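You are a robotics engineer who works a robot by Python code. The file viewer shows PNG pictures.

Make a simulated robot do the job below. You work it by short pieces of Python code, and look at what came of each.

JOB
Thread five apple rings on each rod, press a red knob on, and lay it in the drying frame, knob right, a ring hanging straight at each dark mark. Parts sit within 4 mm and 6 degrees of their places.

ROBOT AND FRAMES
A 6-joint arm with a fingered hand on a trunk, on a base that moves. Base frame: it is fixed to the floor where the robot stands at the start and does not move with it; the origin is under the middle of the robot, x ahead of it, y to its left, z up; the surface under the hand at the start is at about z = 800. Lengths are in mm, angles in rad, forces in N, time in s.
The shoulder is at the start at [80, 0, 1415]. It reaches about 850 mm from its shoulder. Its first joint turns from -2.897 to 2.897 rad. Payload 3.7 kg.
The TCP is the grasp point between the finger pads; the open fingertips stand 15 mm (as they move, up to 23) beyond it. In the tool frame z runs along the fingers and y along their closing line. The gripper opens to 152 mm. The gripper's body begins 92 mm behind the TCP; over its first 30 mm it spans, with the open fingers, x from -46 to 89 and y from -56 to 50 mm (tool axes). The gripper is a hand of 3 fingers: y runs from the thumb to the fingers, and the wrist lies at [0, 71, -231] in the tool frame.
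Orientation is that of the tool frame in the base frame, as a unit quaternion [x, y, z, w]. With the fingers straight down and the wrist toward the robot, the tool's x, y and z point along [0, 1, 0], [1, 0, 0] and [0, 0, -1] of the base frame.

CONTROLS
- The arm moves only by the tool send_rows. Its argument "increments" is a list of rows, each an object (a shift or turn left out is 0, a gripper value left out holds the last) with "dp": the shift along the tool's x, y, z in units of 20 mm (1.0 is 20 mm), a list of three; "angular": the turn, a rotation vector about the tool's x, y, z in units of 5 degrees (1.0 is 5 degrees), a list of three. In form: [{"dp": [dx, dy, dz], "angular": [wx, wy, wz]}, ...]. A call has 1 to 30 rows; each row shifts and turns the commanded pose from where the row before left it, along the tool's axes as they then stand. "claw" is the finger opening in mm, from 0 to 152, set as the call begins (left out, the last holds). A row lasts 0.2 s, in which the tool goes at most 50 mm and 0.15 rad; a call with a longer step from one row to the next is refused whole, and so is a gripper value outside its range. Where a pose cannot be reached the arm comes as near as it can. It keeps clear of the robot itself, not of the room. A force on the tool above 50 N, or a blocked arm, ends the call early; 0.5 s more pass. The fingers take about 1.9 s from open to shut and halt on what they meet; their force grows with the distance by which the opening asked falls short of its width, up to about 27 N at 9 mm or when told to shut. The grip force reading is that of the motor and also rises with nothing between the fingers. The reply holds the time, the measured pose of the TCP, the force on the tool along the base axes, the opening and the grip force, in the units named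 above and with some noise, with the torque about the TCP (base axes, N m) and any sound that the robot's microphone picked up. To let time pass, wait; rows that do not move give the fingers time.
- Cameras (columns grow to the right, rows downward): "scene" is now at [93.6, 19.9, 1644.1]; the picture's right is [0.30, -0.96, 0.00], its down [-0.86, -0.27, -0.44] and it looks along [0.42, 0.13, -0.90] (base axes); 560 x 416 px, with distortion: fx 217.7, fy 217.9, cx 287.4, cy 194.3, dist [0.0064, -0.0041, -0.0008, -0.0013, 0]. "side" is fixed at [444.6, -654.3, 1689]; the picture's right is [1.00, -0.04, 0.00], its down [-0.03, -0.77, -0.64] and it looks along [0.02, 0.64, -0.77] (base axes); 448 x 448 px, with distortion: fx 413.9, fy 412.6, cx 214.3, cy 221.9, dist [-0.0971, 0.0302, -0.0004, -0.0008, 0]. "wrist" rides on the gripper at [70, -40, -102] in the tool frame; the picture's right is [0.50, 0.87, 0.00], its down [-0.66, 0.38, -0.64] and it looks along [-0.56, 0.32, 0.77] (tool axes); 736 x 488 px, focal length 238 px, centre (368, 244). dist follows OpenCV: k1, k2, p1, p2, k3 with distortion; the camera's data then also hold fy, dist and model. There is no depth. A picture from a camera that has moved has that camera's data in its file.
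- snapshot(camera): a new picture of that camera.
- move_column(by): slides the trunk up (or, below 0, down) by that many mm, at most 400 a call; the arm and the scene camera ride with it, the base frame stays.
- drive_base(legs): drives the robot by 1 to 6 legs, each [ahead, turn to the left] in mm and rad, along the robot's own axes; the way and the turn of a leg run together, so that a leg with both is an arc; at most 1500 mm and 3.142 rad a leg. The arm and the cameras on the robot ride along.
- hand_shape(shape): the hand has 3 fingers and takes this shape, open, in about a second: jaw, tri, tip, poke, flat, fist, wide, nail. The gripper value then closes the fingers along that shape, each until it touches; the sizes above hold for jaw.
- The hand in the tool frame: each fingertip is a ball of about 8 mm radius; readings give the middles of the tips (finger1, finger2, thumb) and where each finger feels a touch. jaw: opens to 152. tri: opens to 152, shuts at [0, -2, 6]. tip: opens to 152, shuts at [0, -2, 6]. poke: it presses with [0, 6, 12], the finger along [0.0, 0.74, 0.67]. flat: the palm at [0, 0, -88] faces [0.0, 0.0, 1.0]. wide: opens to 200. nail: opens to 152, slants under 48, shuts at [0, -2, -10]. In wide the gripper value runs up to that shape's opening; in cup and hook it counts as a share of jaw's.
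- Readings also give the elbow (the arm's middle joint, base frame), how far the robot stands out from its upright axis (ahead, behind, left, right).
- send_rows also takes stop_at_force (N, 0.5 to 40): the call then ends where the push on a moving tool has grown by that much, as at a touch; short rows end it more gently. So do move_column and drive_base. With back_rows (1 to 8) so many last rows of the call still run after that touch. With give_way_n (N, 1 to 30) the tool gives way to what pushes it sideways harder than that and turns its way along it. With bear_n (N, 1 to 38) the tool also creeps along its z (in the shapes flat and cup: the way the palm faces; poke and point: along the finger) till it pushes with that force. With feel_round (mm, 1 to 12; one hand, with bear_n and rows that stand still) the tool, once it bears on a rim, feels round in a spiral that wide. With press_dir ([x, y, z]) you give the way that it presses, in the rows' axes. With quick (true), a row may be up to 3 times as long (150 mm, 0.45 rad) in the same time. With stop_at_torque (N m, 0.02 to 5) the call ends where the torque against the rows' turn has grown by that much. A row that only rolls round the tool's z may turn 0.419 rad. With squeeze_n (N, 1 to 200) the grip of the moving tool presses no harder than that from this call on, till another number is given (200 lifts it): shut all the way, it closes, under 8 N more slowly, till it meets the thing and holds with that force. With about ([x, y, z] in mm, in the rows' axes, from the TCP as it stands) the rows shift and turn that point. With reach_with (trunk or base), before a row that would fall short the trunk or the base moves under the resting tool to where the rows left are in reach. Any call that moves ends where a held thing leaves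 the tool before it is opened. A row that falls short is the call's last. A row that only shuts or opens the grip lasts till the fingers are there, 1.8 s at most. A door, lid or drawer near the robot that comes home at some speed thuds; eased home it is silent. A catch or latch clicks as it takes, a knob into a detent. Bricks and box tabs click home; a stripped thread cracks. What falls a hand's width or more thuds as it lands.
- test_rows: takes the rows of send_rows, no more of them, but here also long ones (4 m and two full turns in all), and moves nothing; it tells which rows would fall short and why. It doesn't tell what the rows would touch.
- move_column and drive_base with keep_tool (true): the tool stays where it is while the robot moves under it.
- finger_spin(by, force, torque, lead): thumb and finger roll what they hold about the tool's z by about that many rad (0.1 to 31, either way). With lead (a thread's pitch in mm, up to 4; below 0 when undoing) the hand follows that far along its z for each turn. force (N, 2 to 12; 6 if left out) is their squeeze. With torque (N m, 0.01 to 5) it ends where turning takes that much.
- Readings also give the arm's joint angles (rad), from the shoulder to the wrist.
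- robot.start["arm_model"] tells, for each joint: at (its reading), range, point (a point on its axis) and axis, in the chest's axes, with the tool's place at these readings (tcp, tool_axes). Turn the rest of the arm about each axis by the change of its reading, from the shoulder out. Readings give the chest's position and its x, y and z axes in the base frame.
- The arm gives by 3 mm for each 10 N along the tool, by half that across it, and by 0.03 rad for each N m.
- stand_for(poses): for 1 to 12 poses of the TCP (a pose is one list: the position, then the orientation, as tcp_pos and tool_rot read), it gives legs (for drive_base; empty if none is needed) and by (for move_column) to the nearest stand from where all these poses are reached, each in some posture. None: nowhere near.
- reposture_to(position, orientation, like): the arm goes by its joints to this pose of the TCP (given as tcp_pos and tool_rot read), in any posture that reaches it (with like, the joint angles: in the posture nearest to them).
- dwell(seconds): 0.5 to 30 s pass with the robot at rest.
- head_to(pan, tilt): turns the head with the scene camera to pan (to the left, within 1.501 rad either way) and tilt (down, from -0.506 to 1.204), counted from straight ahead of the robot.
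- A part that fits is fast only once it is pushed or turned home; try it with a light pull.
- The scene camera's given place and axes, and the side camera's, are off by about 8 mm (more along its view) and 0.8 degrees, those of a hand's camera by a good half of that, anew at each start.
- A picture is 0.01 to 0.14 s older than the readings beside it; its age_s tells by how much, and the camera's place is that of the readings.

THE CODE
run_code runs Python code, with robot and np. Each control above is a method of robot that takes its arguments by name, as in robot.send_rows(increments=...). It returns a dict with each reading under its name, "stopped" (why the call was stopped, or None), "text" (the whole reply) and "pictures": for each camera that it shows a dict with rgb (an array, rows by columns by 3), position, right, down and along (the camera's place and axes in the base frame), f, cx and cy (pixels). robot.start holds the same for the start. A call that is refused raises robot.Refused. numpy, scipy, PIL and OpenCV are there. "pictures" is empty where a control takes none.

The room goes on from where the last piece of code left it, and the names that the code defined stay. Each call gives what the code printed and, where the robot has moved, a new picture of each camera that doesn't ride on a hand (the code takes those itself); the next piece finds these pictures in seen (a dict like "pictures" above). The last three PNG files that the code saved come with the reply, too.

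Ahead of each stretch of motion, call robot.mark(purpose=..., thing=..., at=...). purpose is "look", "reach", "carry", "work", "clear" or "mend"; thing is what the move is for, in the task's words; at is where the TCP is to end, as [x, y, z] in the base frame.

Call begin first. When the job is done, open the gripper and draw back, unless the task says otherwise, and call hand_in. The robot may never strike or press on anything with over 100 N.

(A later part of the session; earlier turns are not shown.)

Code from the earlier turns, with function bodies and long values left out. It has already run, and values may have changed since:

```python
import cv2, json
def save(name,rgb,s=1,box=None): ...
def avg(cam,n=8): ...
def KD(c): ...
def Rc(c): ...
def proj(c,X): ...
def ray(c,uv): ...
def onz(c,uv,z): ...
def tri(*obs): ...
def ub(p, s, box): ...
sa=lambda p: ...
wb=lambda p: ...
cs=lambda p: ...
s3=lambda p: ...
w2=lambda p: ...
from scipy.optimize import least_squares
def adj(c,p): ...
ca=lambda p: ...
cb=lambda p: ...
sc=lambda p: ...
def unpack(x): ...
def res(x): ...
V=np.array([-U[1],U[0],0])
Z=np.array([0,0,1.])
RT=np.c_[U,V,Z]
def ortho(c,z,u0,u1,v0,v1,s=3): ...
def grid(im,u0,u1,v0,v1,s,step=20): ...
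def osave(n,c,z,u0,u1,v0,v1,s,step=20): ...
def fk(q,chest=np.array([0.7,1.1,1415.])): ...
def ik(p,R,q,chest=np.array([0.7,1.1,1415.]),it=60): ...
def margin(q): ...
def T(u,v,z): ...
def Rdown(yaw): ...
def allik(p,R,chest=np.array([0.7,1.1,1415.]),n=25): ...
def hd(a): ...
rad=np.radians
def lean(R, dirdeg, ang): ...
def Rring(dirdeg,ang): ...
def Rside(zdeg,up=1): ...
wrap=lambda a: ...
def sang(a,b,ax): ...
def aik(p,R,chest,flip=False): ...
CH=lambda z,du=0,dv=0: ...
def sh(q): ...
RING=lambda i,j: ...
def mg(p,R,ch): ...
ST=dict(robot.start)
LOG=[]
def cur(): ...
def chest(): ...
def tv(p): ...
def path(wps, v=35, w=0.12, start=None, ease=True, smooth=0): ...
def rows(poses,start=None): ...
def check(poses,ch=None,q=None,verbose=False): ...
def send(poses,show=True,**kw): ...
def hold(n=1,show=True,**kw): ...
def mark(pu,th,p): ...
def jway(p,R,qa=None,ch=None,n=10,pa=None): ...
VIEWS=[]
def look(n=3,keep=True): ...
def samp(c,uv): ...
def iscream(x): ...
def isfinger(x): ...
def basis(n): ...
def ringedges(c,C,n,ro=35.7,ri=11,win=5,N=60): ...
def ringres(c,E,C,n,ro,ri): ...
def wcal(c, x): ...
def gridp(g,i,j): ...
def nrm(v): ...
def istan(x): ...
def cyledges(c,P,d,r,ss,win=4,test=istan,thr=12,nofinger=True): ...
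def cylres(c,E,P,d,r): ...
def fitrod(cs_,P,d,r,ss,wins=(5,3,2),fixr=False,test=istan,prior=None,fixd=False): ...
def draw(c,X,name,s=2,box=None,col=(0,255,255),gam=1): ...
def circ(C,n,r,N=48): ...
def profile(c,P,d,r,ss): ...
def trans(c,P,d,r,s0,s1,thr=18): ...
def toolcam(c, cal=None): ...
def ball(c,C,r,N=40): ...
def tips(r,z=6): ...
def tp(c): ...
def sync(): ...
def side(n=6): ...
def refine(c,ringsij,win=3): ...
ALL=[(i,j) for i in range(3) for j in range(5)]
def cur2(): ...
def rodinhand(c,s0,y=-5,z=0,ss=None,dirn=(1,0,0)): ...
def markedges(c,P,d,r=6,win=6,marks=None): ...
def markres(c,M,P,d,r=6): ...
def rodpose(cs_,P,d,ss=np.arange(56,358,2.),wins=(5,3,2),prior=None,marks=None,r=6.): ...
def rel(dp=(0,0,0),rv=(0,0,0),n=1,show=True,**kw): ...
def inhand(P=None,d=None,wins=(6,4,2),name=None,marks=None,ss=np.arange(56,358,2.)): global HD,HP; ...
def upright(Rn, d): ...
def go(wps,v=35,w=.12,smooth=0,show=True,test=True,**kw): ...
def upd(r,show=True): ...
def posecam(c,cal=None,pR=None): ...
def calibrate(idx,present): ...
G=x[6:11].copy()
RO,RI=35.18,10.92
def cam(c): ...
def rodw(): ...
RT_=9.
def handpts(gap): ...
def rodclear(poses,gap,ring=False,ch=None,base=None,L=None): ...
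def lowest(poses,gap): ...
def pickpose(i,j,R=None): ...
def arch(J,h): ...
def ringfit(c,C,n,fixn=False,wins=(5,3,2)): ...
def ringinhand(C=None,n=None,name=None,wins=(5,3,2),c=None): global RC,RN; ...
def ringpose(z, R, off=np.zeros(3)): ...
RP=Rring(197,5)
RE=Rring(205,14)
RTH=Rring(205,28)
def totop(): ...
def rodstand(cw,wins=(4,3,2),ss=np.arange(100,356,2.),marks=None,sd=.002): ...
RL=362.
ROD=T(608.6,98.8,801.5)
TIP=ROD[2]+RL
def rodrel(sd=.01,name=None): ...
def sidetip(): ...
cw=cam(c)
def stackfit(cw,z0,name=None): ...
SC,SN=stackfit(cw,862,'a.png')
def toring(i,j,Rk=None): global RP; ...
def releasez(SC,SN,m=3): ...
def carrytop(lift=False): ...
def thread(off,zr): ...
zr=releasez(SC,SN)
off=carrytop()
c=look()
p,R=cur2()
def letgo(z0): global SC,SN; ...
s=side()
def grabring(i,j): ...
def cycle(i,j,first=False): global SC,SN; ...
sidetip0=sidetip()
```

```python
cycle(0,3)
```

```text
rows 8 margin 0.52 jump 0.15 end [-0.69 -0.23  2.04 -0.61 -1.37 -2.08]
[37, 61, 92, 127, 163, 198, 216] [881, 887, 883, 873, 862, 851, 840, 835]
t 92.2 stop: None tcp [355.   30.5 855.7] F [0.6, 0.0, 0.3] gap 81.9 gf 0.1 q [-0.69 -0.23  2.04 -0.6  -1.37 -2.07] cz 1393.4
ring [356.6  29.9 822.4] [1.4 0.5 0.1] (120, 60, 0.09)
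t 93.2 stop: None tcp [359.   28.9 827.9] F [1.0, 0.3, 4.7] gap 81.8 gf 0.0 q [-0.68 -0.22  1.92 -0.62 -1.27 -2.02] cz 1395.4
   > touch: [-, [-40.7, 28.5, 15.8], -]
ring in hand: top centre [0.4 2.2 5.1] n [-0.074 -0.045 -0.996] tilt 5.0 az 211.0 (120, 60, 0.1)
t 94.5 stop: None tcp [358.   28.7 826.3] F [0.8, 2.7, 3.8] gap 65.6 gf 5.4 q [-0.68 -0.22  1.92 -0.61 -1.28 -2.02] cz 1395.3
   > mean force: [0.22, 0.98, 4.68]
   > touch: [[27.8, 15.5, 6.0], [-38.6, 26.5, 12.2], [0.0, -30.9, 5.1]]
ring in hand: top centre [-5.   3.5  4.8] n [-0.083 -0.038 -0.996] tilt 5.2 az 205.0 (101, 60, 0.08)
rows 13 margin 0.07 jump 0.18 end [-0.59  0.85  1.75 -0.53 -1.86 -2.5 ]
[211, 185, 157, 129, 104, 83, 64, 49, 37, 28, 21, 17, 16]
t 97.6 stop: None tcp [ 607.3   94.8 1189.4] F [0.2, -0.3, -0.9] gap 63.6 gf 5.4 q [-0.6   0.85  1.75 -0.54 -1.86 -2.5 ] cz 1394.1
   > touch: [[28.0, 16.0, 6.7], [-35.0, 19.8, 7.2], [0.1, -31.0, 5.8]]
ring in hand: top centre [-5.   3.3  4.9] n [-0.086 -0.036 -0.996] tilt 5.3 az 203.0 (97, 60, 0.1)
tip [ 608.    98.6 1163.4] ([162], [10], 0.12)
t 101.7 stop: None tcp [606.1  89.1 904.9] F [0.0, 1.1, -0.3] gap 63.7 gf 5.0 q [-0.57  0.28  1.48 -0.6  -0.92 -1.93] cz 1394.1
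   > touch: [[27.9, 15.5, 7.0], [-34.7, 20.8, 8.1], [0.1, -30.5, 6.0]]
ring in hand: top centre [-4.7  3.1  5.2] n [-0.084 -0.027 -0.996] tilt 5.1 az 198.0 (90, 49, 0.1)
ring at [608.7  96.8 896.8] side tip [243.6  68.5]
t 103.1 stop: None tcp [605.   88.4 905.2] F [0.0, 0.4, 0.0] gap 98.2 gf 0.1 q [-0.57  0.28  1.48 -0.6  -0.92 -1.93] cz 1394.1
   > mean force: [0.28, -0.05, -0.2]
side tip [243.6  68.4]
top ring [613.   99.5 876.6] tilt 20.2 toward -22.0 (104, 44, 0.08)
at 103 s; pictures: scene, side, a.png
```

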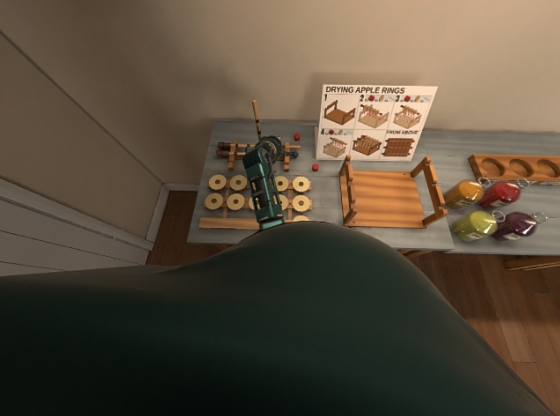

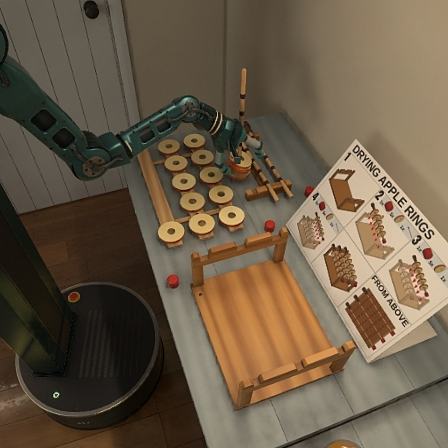

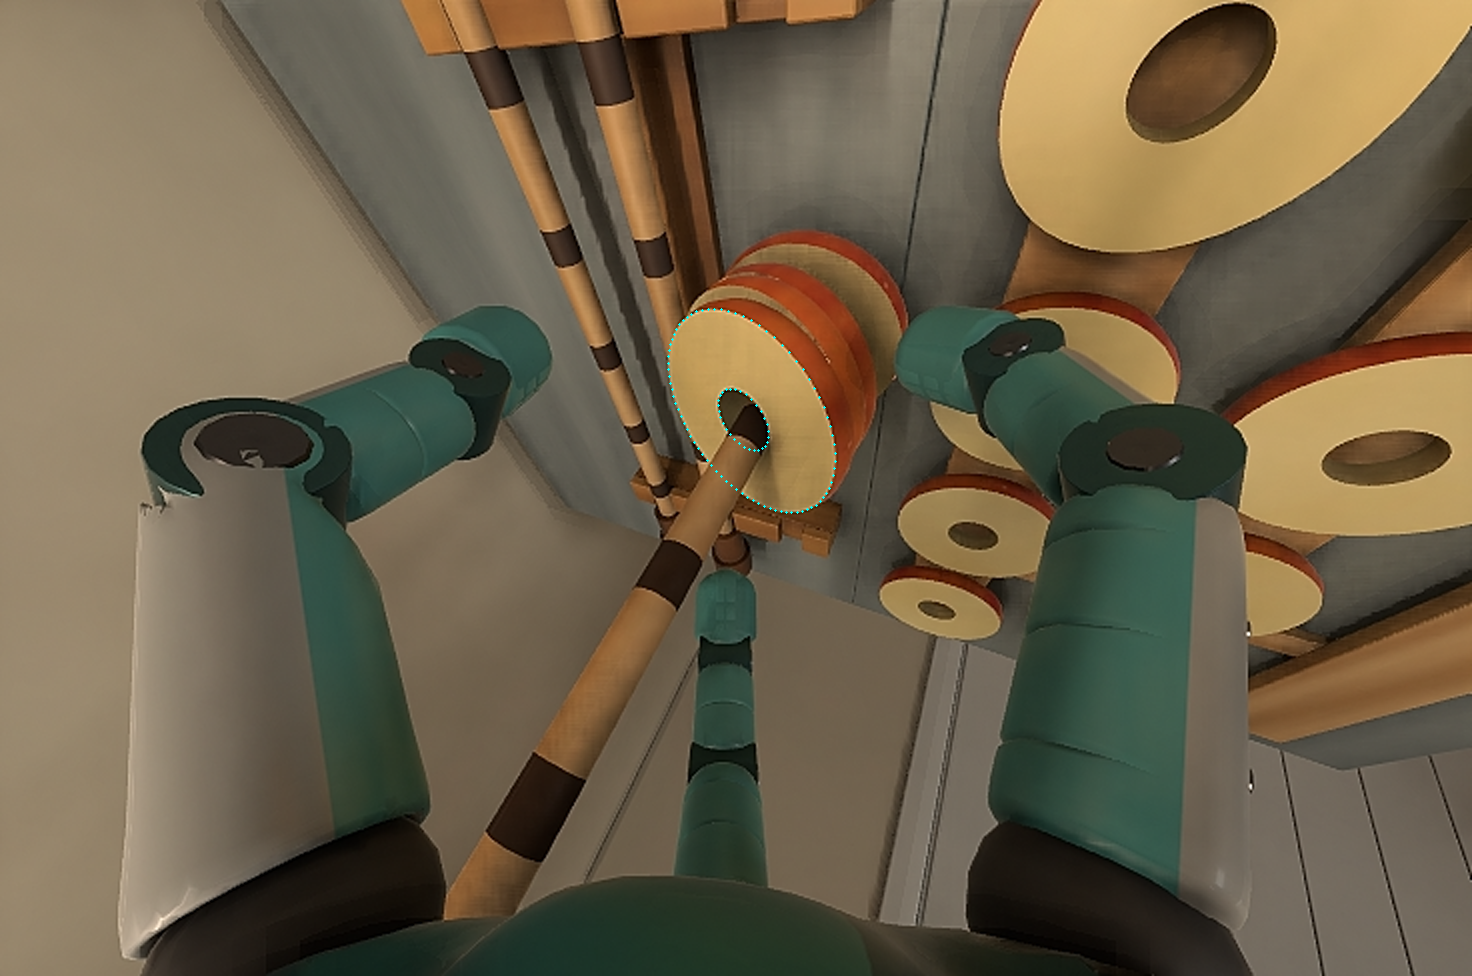

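```python
cycle(0,4)
```

```text
rows 9 margin 0.49 jump 0.15 end [-0.29 -0.28  2.08 -0.41 -1.17 -2.43]
[32, 59, 92, 126, 161, 197, 232, 249] [873, 880, 879, 873, 865, 857, 848, 839, 835]
t 105.4 stop: None tcp [353.7 -55.9 851.3] F [-0.1, -0.3, -0.2] gap 81.5 gf 0.1 q [-0.3  -0.28  2.07 -0.41 -1.16 -2.42] cz 1394.1
ring [357.6 -57.4 821.4] [ 2.3 -0.3 -0.9] (119, 60, 0.09)
t 106.6 stop: None tcp [357.4 -58.  827.2] F [-0.2, -0.8, 0.5] gap 81.5 gf 0.0 q [-0.29 -0.27  1.97 -0.43 -1.08 -2.38] cz 1394.1
   > touch: [-, [-40.9, 28.6, 16.0], -]
ring in hand: top centre [-0.2  2.3  5.2] n [-0.074 -0.043 -0.996] tilt 4.9 az 210.0 (120, 60, 0.1)
t 107.7 stop: None tcp [357.6 -58.1 827.2] F [-0.6, 0.6, 0.5] gap 66.0 gf 5.3 q [-0.29 -0.27  1.97 -0.43 -1.08 -2.38] cz 1394.1
   > mean force: [0.05, 0.08, 0.42]
   > touch: [[30.2, 17.1, 6.6], [-32.5, 18.5, 8.3], [0.1, -33.9, 6.7]]
ring in hand: top centre [-1.2  0.6  5.4] n [-0.077 -0.041 -0.996] tilt 5.0 az 208.0 (100, 60, 0.1)
rows 14 margin 0.08 jump 0.18 end [-0.6   0.86  1.75 -0.54 -1.86 -2.5 ]
[245, 221, 194, 166, 141, 118, 97, 78, 62, 47, 33, 23, 19, 18]
t 111.0 stop: None tcp [ 609.7  100.2 1193.7] F [-0.4, 0.8, -0.3] gap 65.9 gf 5.4 q [-0.6   0.87  1.74 -0.54 -1.86 -2.5 ] cz 1394.1
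   > touch: [[29.7, 17.2, 6.3], [-30.8, 17.6, 6.4], [-0.1, -34.5, 7.3]]
ring in hand: top centre [-1.4  0.4  5.4] n [-0.087 -0.048 -0.995] tilt 5.7 az 209.0 (99, 60, 0.09)
tip [ 608.9   98.5 1163.4] ([173], [10], 0.13)
t 115.1 stop: None tcp [603.6  92.  918.8] F [-0.8, 0.7, -0.4] gap 65.7 gf 5.1 q [-0.58  0.28  1.53 -0.59 -0.96 -1.96] cz 1394.1
   > touch: [[30.1, 16.6, 6.0], [-31.3, 17.9, 7.0], [0.1, -34.3, 7.1]]
ring in hand: top centre [-1.3  0.4  5.6] n [-0.086 -0.046 -0.995] tilt 5.6 az 208.0 (89, 49, 0.1)
ring at [607.2  95.4 910.3] side tip [243.3  69. ]
t 116.5 stop: None tcp [603.7  91.6 919. ] F [0.1, 0.5, -0.2] gap 94.2 gf 0.1 q [-0.58  0.28  1.53 -0.59 -0.96 -1.96] cz 1394.1
   > mean force: [0.08, 0.05, -0.19]
side tip [243.5  68.6]
top ring [612.4  98.3 887.4] tilt 19.8 toward -23.0 (110, 44, 0.08)
at 117 s; pictures: scene, side, a.png
```

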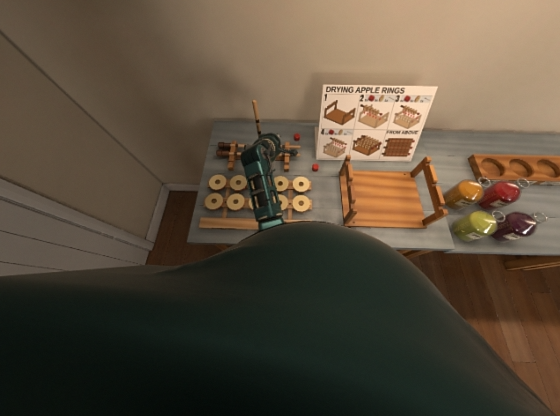

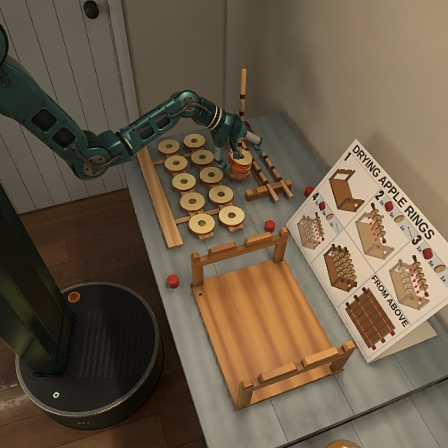

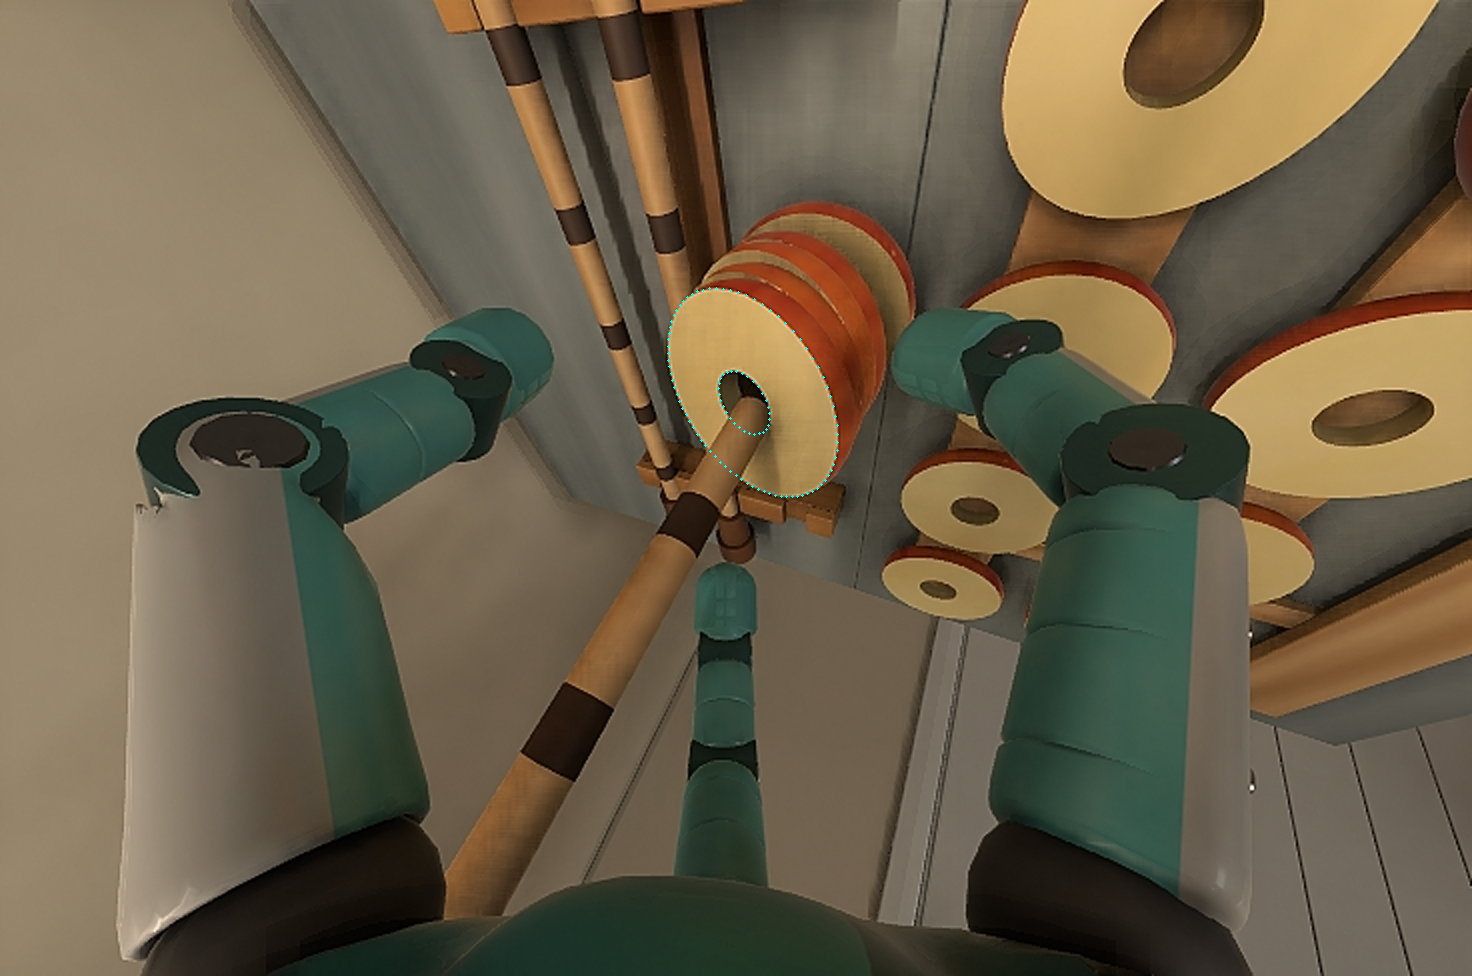

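```python
def redcontour(c,X,rad_px=None):
    uv=proj(c,X)[0]; dist=np.linalg.norm(X-c['position']); rp=rad_px or int(30*c['f']/dist*1.5)+4
    x0,y0=max(0,int(uv[0])-rp),max(0,int(uv[1])-rp); im=c['rgb'][y0:int(uv[1])+rp,x0:int(uv[0])+rp].astype(np.float32); s=4
    im=cv2.resize(im,None,fx=s,fy=s,interpolation=cv2.INTER_LINEAR); red=(im[...,0]-im[...,1])/(im[...,0]+im[...,1]+12)
    m=(red>.36).astype(np.uint8); cn,_=cv2.findContours(m,cv2.RETR_EXTERNAL,cv2.CHAIN_APPROX_NONE)
    ctr=(uv-[x0,y0])*s; cn=max(cn,key=lambda k:cv2.contourArea(k)/(1+(np.linalg.norm(k[:,0].mean(0)-ctr)/(rp*s*.35))**4))[:,0].astype(float)
    cen=cn.mean(0); out=cn+(cn-cen)/np.linalg.norm(cn-cen,axis=1,keepdims=True)*8
    o=np.clip(out.round().astype(int),0,[im.shape[1]-1,im.shape[0]-1]); ok=~(im[o[:,1],o[:,0],1]>1.05*im[o[:,1],o[:,0],0])
    return ((cn[ok]+.5)/s-.5+[x0,y0])[::3]
def knobpts(B,n,r,h,ch=1.5): return np.r_[circ(B,n,r,40),circ(B+(h-ch)*n,n,r,40),circ(B+h*n,n,r-ch,40)]
def hullres(c,E,X):
    from scipy.spatial import ConvexHull
    H=ConvexHull(proj(c,X)).equations; return (E@H[:,:2].T+H[:,2]).max(1)
def knobfit(cs_,B,r=12,h=22,free=False,n=Z,freez=False):
    EE=[redcontour(c,B+h/2*n) for c in cs_]
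    f=lambda x:np.concatenate([hullres(c,E,knobpts(B+x[:3],n,r+x[3],h+x[4]))/.4 for c,E in zip(cs_,EE)]+[[x[2]/(5 if freez else .05)],x[3:]/(3 if free else .01)])
    s=least_squares(f,np.zeros(5),loss='soft_l1',diff_step=None,x_scale=1.); x=s.x
    return B+x[:3],r+x[3],h+x[4],([len(E) for E in EE],round(float(np.median(np.abs(s.fun))*.4),2))
def visible(X):
    out=[]
    for k,c in enumerate(VIEWS):
        cw=cam(c); v=X-cw['position']
        if v@cw['along']<30: continue
        uv=proj(cw,X)[0]
        if 20<uv[0]<716 and 20<uv[1]<468:
            x=cw['rgb'][int(uv[1]),int(uv[0])].astype(float)
            if x[0]>2*x[1]: out.append((k,int(np.linalg.norm(v))))
    return out
KN={'F':T(317,-202,801.3),'M':T(615,-119,801.3),'B':T(782,-37,801.3)}
for k,B in KN.items(): print(k,visible(B+11*Z))
```

```text
F [(0, 724), (14, 556)]
M [(15, 382), (16, 382), (17, 374), (18, 374), (19, 374), (20, 374)]
B [(0, 641), (17, 379), (18, 379)]
at 117 s; pictures: none, as the robot has not moved
```

```python
cA=refine(cam(VIEWS[0]),ALL); cB=refine(cam(VIEWS[14]),ALL); cC=refine(cam(VIEWS[20]),ALL); cD=refine(cam(VIEWS[15]),ALL)
for k,cs_ in(('F',[cA,cB]),('M',[cC,cD]),('B',[cA])):
    B,r,h,info=knobfit(cs_,KN[k],free=k!='B'); print(k,tv(B),round(r,2),round(h,2),info); KN[k]=B
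draw(cB,None,'a.png',6,(560,0,736,190),gam=.8)
draw(cC,None,'b.png',6,(440,170,660,400),gam=.8)
```

```text
10 [-4.606e-01  4.485e-01  5.520e-02  1.000e-04 -1.100e-03 -3.000e-04]
5 [ 0.0059  0.0873 -0.0609 -0.0002  0.      0.    ]
13 [ 4.484e-01 -9.486e-01  4.016e-01  5.000e-04 -8.000e-04  8.000e-04]
10 [ 1.098e-01 -8.030e-02  2.700e-02  1.000e-04  2.000e-04  0.000e+00]
5 [-1.590e-02 -2.439e-01 -3.948e-01 -3.000e-04 -1.000e-04 -1.600e-03]
5 [ 0.0301 -0.0187 -0.0469 -0.0001  0.     -0.0001]
5 [ 8.270e-02  5.030e-02 -4.762e-01  1.000e-04 -1.000e-03 -5.000e-03]
5 [ 0.0742 -0.0399  0.0084  0.0002  0.0002 -0.0003]
F [ 321.6 -201.3  801.3] 11.9 23.43 ([51, 141], 0.36)
M [ 615.9 -116.4  801.3] 11.71 23.48 ([88, 85], 0.22)
B [781.1 -36.3 801.3] 12.0 22.0 ([50], 0.12)
at 117 s; pictures: a.png, b.png
```

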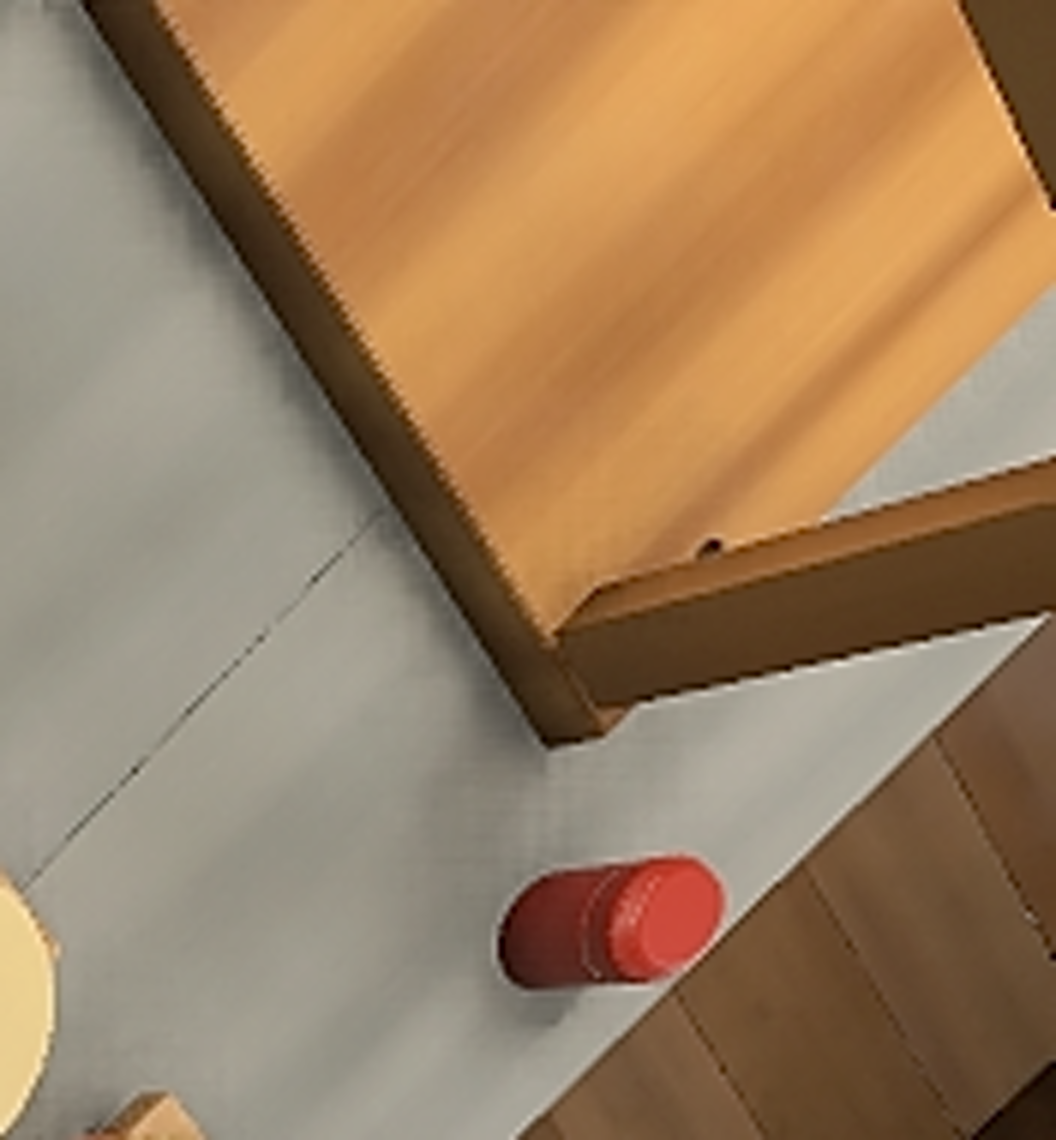

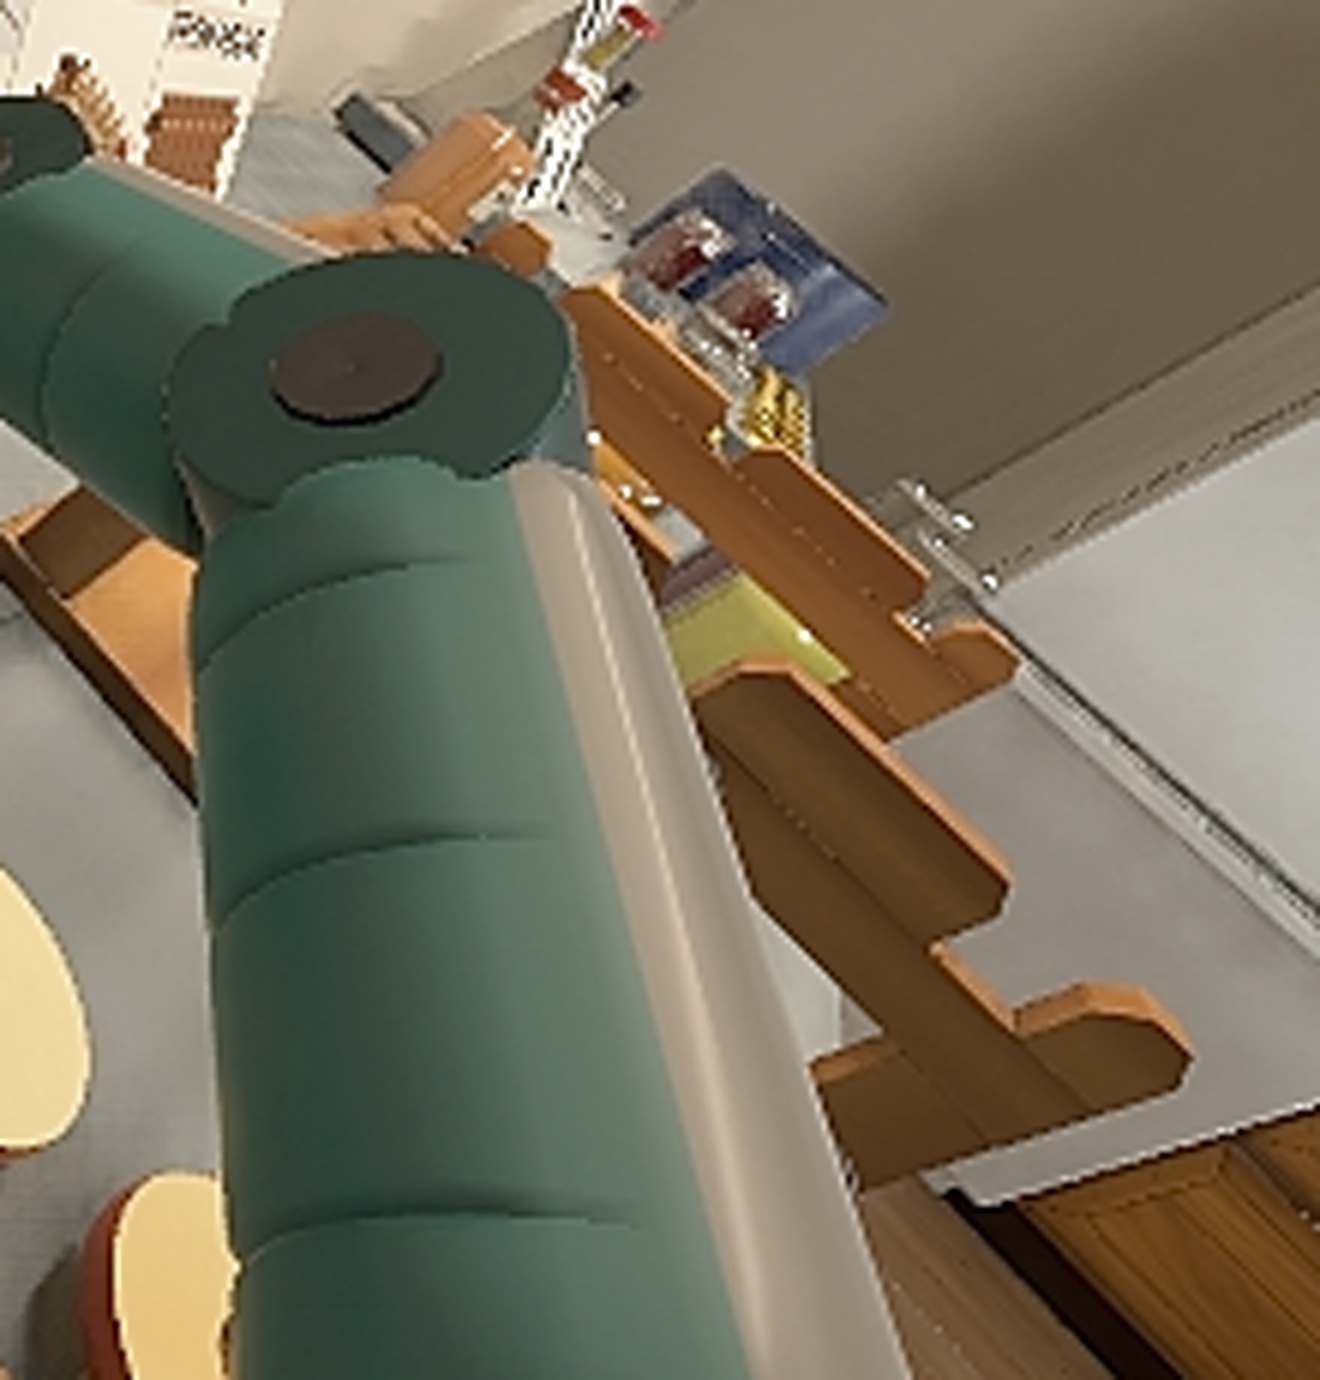

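```python
bB=lambda p:ub(p,6,(560,0)); bC=lambda p:ub(p,6,(440,170))
print('base corner',tv(onz(cB,bB((548,746)),801.3)[0]),'edge pt',tv(onz(cB,bB((78,2)),801.3)[0]))
def onv(c,uv,v):
    d=ray(c,uv); return c['position']+d*((v-c['position']@V)/(d@V))[:,None]
for v in(-220,):
    print('base top',tv(onv(cB,bB((604,736)),v+2)[0]),'post foot',tv(onv(cB,bB((592,708)),v)[0]),tv(onv(cB,bB((553,634)),v)[0]))
    for n,p in dict(notchA=(927,950),notchB=(1012,1033),chamfA=(1000,912),topA=(1003,884),chamfB=(1083,1012),topB=(1134,1009),topC=(1181,1059),side=(1178,1088),t2=(783,675),t2c=(735,678)).items(): print(n,tv(onv(cC,bC(p),v)[0]))
print('back corner',tv(onz(cC,ub((662,262),10,(370,235)),801.3)[0]))
```

```text
base corner [ 358.5 -222.6  801.3] edge pt [ 563.  -221.2  801.3]
base top [ 361.6 -218.   815.4] post foot [ 368.3 -220.   814.5] [ 389.8 -220.   815.3]
notchA [ 405.9 -220.   914.8]
notchB [ 385.3 -220.   914.9]
chamfA [ 407.2 -220.   930.7]
topA [ 411.8 -220.   935.1]
chamfB [ 384.5 -220.   927.8]
topB [ 381.8 -220.   935. ]
topC [ 370.7 -220.   934.3]
side [ 366.  -220.   929.9]
t2 [ 466.9 -220.   935.1]
t2c [ 471.1 -220.   927.6]
back corner [ 606.2 -222.1  801.3]
at 117 s; pictures: none, as the robot has not moved
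```

```python
BOX={'Lwall':[(362,-239,800),(603,-223,936)],'Rwall':[(362,-542,800),(603,-526,936)]}
def boxclear(poses,gap,boxes=None,extra=None):
    hp,hr=handpts(gap); out=[]
    if extra is not None: hp=np.r_[hp,extra[0]]; hr=np.r_[hr,extra[1]]
    for p,R in poses:
        X=(p+hp@R.T)@RT; m=1e9
        for k,(lo,hi) in (boxes or BOX).items(): m=min(m,(np.linalg.norm(np.clip(lo-X,0,None)+np.clip(X-hi,0,None),axis=1)-hr).min())
        out.append(int(m))
    return out
KR,KH=11.9,23.8
RK=Rring(155,12)
def knobpick(B,R,h=14): return B+h*Z-R@np.array([0,0,6.]),R
pk,_=knobpick(KN['F'],RK)
p,R=cur2(); w1=(p+55*hd(rad(205))+15*Z,R); w2=(pk+45*Z+10*hd(rad(155)),RK); J=arch(jway(*w2,qa=aik(*w1,chest()),pa=w1),8)
pp=path([w1]+J,v=42,smooth=1.2); check(pp); print(rodclear(pp,42),lowest(pp,42),boxclear(pp+[(pk,RK)],42))
assert min(boxclear(pp+[(pk,RK)],42))>8
mark('reach','red knob',pk); go([w1]+J,v=42,smooth=1.2,claw=42)
c=look(); cw=cam(c); B,r,h,info=knobfit([cw],KN['F'],KR,KH); print(tv(B),info,knobfit([cw],B,KR,KH,free=True)[1:])
draw(cw,knobpts(B,Z,KR,KH),'a.png',2)
```

```text
rows 12 margin 0.48 jump 0.13 end [ 0.13 -0.28  2.09 -0.63 -1.28 -1.99]
[8, 29, 59, 88, 120, 154, 190, 227, 263, 298, 330, 341] [895, 899, 897, 891, 885, 879, 872, 866, 859, 853, 847, 844] [194, 175, 149, 119, 91, 66, 44, 28, 10, -10, 17, 37, 24]
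Traceback (most recent call last):
  File "code58", line 17, in <module>
    assert min(boxclear(pp+[(pk,RK)],42))>8
           ^^^^^^^^^^^^^^^^^^^^^^^^^^^^^^^^
AssertionError
at 117 s; pictures: none, as the robot has not moved
```

```python
via=(T(345,-105,895),Rring(170,14)); w2=(pk+42*Z+8*hd(rad(155)),RK)
W=[w1,via,w2]; pp=path(W,v=42,smooth=1.5); check(pp); bc=boxclear(pp+[(pk,RK)],42); print(rodclear(pp,42),lowest(pp,42),bc)
assert min(bc)>12
mark('reach','red knob',pk); go(W,v=42,smooth=1.5,claw=42)
c=look(); cw=cam(c); B,r,h,info=knobfit([cw],KN['F'],KR,KH); print(tv(B),info,knobfit([cw],B,KR,KH,free=True)[1:])
draw(cw,knobpts(B,Z,KR,KH),'a.png',2)
```

```text
rows 12 margin 0.39 jump 0.15 end [ 0.13 -0.27  2.07 -0.63 -1.27 -1.98]
[8, 35, 69, 104, 138, 170, 204, 238, 270, 302, 332, 340] [895, 899, 899, 895, 890, 885, 881, 875, 868, 858, 847, 841] [195, 179, 161, 142, 123, 104, 90, 79, 49, 27, 29, 35, 24]
t 119.4 stop: None tcp [ 312.6 -196.5  864.2] F [-0.4, 0.2, 0.1] gap 41.4 gf 0.0 q [ 0.14 -0.27  2.07 -0.62 -1.27 -1.99] cz 1394.1
[ 339.  -170.9  801.3] ([158], 0.57) (np.float64(12.368820625710738), np.float64(23.9907403122901), ([158], 0.36))
at 119 s; pictures: scene, side, a.png
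```

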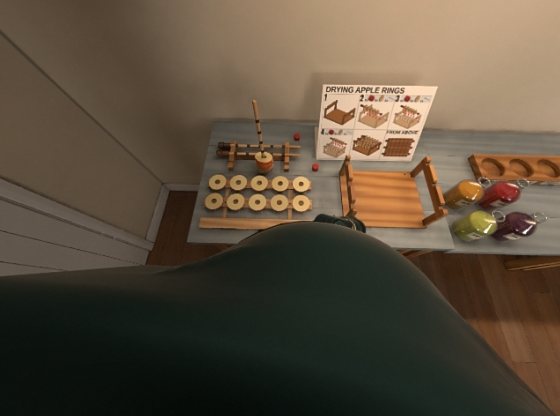

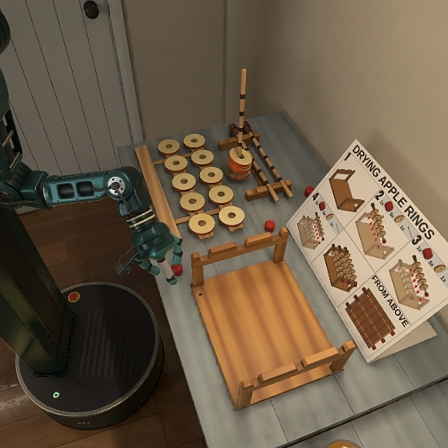

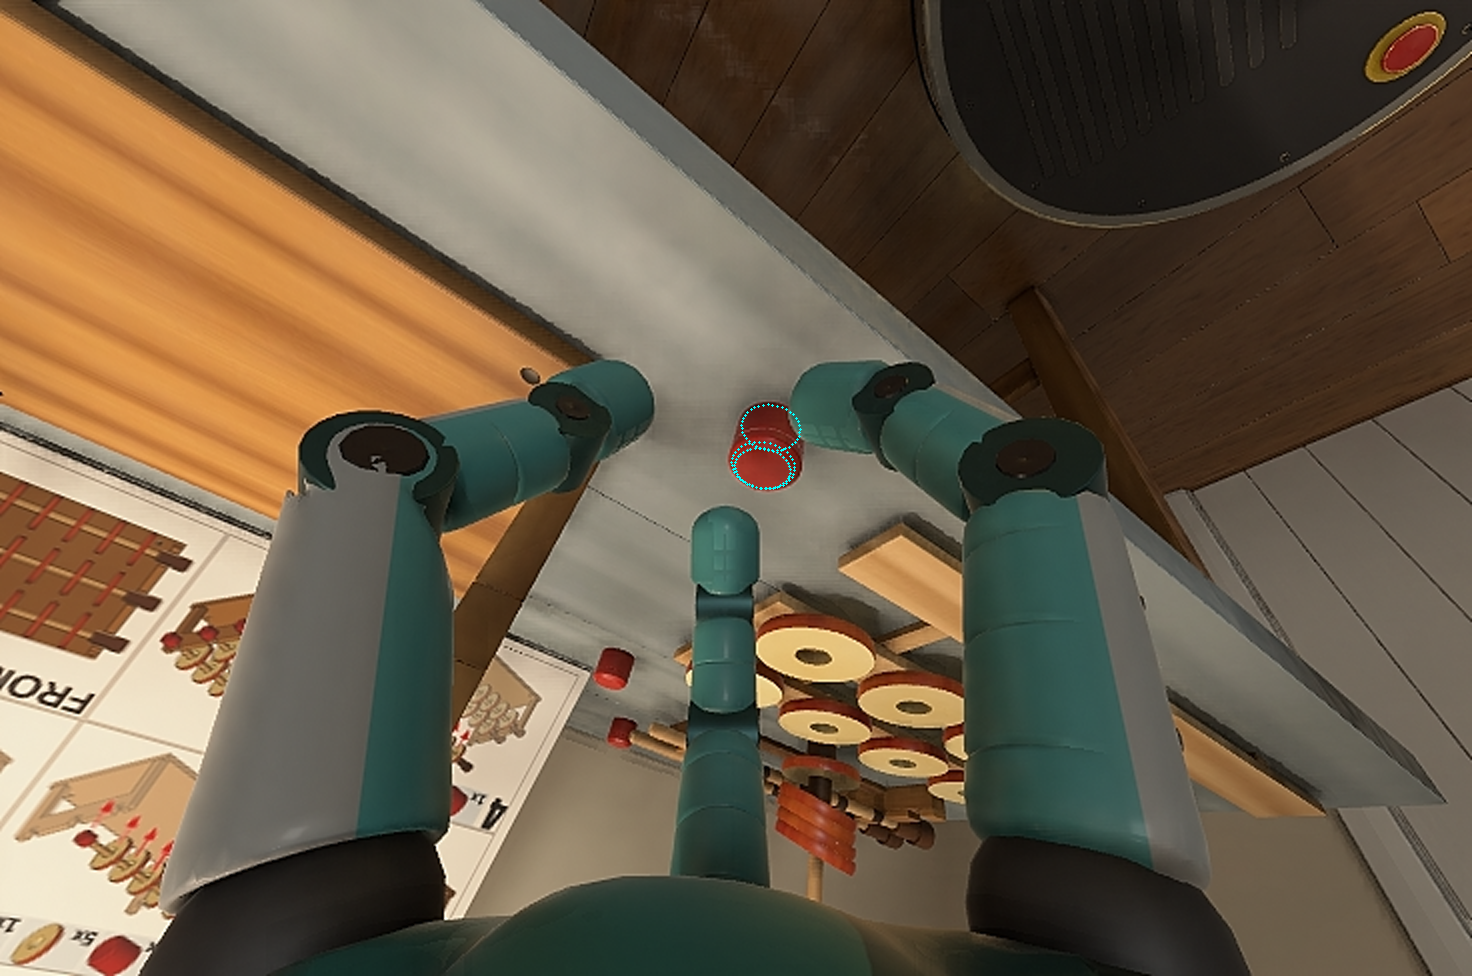

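```python
s=side(); c=look(); cw=cam(c)
draw(s,None,'a.png',12,(120,215,220,310),gam=.8); draw(cw,None,'b.png',8,(330,170,440,270),gam=.7)
E1=redcontour(cw,B+12*Z); E2=redcontour(s,B+12*Z,14); print(E1.mean(0),E2.mean(0),proj(s,KN['F']+12*Z))
X,e=tri((cw,E1.mean(0)),(s,E2.mean(0))); print(tv(X),e)
print(LOG[-1]['text'])
```

```text
[382.5585443  223.77689873] [176.84294872 269.45192308] [[174.79779442 279.21622787]]
[ 334.7 -174.9  817.1] [array([-1.2, -2.8]), array([ 0. , -0.9])]
clock: 119.4
tcp_pos: [355.5, -99.6, 864.2]
tool_rot: [-0.183, 0.977, -0.031, 0.101]
ft_force: [-0.4, 0.2, 0.1]
wrist_torque: [-0.04, -0.01, 0.03]
finger_gap: 41.4
grasp_force: 0.0
shape: jaw
fingertips: [[25.0, 13.6, 6.3], [-24.5, 14.5, 6.5], [-0.4, -30.3, 6.2]]
joint angles: [0.14, -0.272, 0.0, 2.073, -0.623, -1.267, -1.988]
elbow: [23.3, 10.8, 1057.3]
trunk travel left (down, up): [-755.0, 85.0]
robot x, y, heading: [-2.4, -0.3, -0.0]
stands out: [399.0, 268.0, 304.0, 304.0]
chest position: [0.1, -0.9, 1394.1]
chest axes: [[1.0, 0.0, 0.0], [0.0, 1.0, 0.0001], [0.0, -0.0001, 1.0]]
head pan, tilt: [0.3, 1.117]
at 119 s; pictures: a.png, b.png
```

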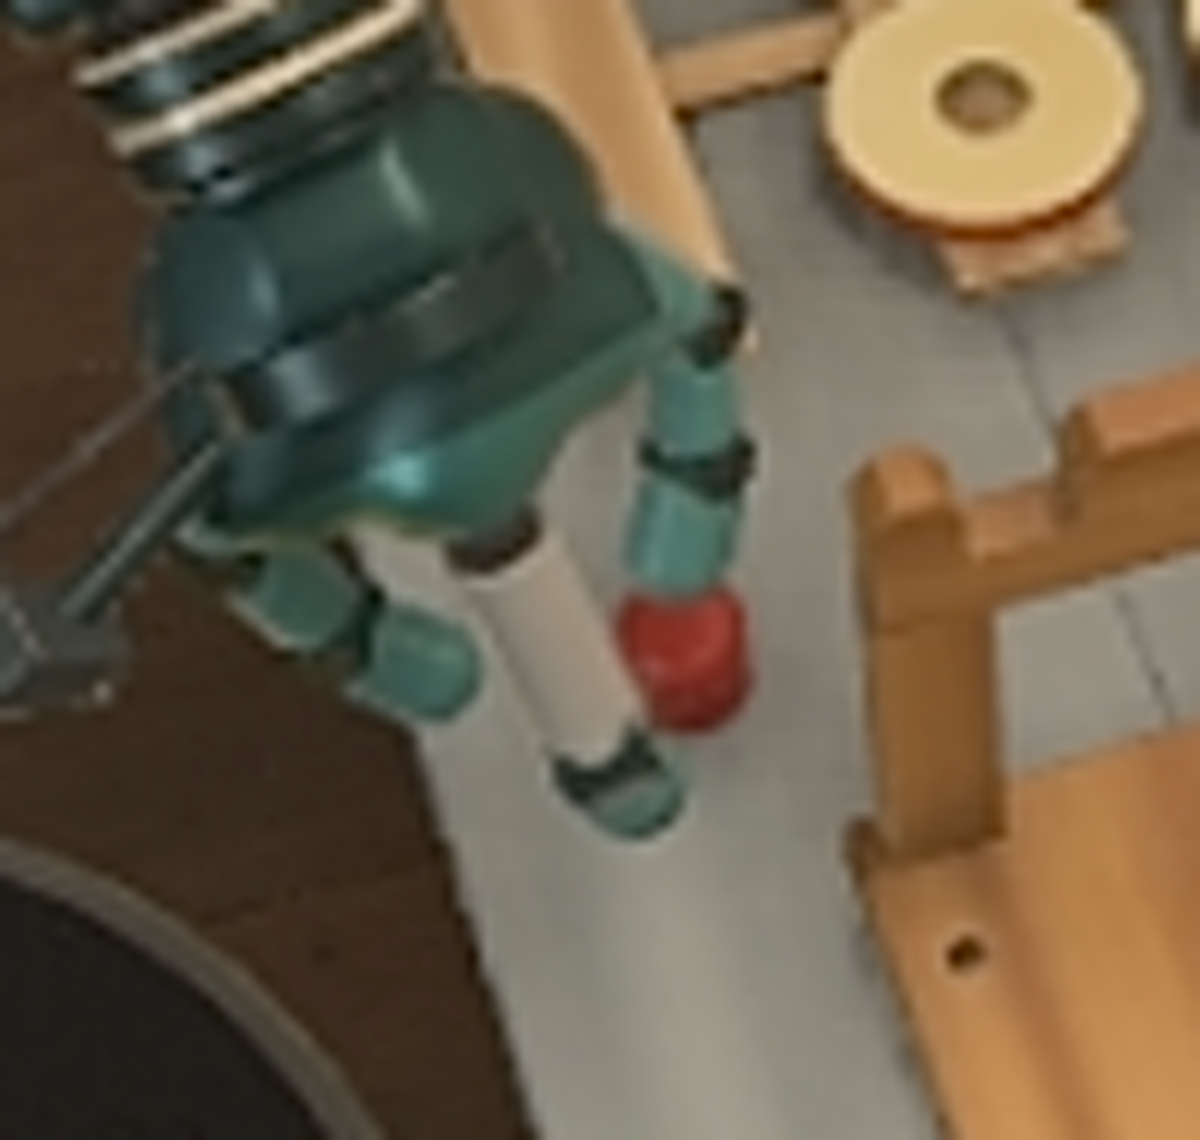

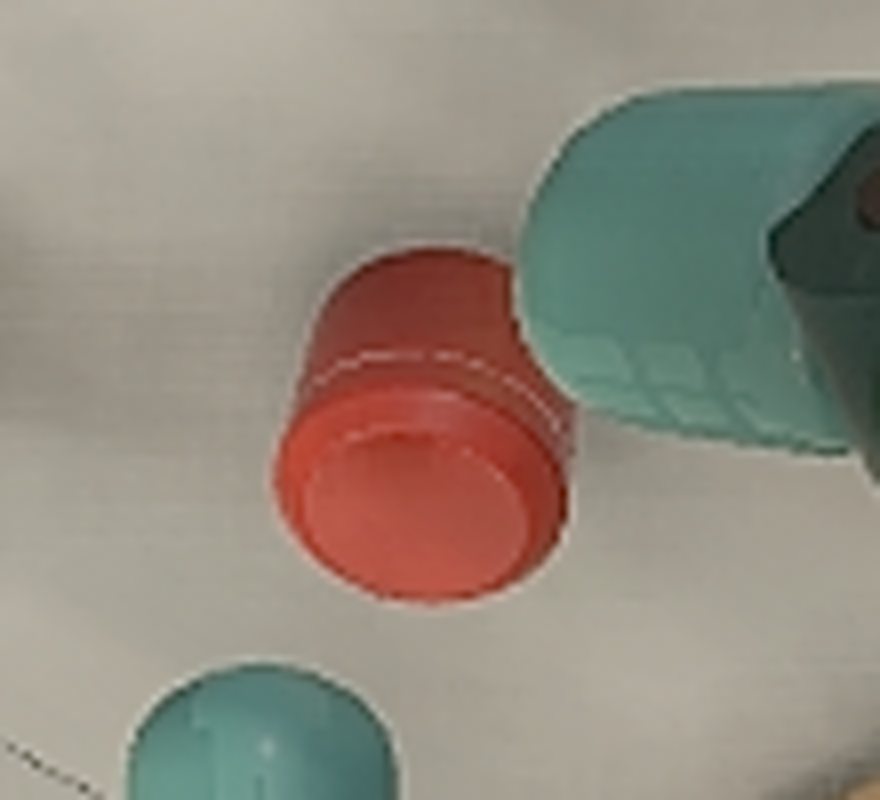

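```python
def knobpts(B,n,r,h,ch=2.5): return np.r_[circ(B,n,r,40),circ(B+(h-ch)*n,n,r,40),circ(B+h*n,n,r-ch,40)]
B,r,h,info=knobfit([cw],B,KR,KH,free=True); print(tv(B),r,h,info); KR,KH=r,h
for k in 'MB': print(k,tv(knobfit([cw],KN[k],KR,KH)[0]-KN[k]))
for dd,l in[(155,12),(155,7),(140,7),(140,5)]:
    Rk=Rring(dd,l); pk,_=knobpick(B,Rk); print(dd,l,boxclear([(pk,Rk),(pk+30*Z,Rk),(pk+90*Z,Rk)],42),sh(aik(pk,Rk,chest())),sh(aik(ROD+(RL+25)*Z,Rring(215,l),chest())))
```

```text
[ 338.8 -170.8  801.3] 12.359228669393342 24.991485114171883 ([158], 0.34)
M [-1.1 -2.  -0. ]
B [-1.  -1.4 -0. ]
155 12 [14, 14, 16] ([-0.03, -0.23, 1.88, -0.73, -1.25, -1.75], np.float64(0.69)) ([-0.57, 0.87, 1.74, -0.4, -1.84, -2.62], np.float64(0.17))
155 7 [10, 10, 13] ([-0.02, -0.18, 1.85, -0.69, -1.33, -1.85], np.float64(0.67)) ([-0.59, 0.92, 1.64, -0.43, -1.87, -2.65], np.float64(0.14))
140 7 [23, 23, 24] ([-0.06, -0.12, 1.8, -0.75, -1.54, -1.62], np.float64(0.47)) ([-0.59, 0.92, 1.64, -0.43, -1.87, -2.65], np.float64(0.14))
140 5 [20, 22, 23] ([-0.05, -0.09, 1.79, -0.73, -1.56, -1.65], np.float64(0.45)) ([-0.59, 0.93, 1.6, -0.45, -1.87, -2.66], np.float64(0.13))
at 119 s; pictures: none, as the robot has not moved
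```

```python
RK=Rring(142,4); pk,_=knobpick(B,RK,15.5)
mark('reach','red knob',pk); go([(pk+24*Z,RK),(pk,RK)],v=14,w=.08)
def knobinhand(B0=None,n=None,name=None,freen=False):
    global KB,KNn
    c=look(); ct=toolcam(c); B0=KB if B0 is None else B0; n=KNn if n is None else n; a,b=basis(n); E=redcontour(ct,B0+KH/2*n,45)
    f=lambda x:np.r_[hullres(ct,E,knobpts(B0+KH/2*n+x[:3]-KH/2*nrm(n+x[3]*a+x[4]*b),nrm(n+x[3]*a+x[4]*b),KR,KH))/.4,x[:3]/5,x[3:]/(.05 if freen else .003)]
    s=least_squares(f,np.zeros(5),loss='cauchy'); x=s.x; KNn=nrm(n+x[3]*a+x[4]*b); KB=B0+KH/2*n+x[:3]-KH/2*KNn
    print('knob in hand: bottom',KB.round(1),'axis',KNn.round(3),len(E),round(float(np.median(np.abs(s.fun))*.4),2))
    if name: draw(ct,knobpts(KB,KNn,KR,KH),name,7,(290,160,440,300),gam=.7)
    return c
p,R=cur2(); print(R.T@(B-p)); knobinhand(R.T@(B-p),R.T@Z,'a.png');
if np.linalg.norm((KB+15*KNn)[:2])<3 and 18.5<KB[2]<24.5:
    hold(1,claw=0,squeeze_n=14); print(ST['fingertips']); knobinhand(name='b.png',freen=True)
```

```text
t 121.2 stop: None tcp [ 337.6 -170.6  820. ] F [-1.1, -0.5, -1.2] gap 41.4 gf 0.1 q [-0.04 -0.09  1.78 -0.73 -1.54 -1.7 ] cz 1394.1
[ 0.26161983  0.12064657 19.66648001]
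knob in hand: bottom [-167.4  168.5  223.2] axis [-0.059 -0.04  -0.997] 83 0.5
at 121 s; pictures: scene, side, a.png
```

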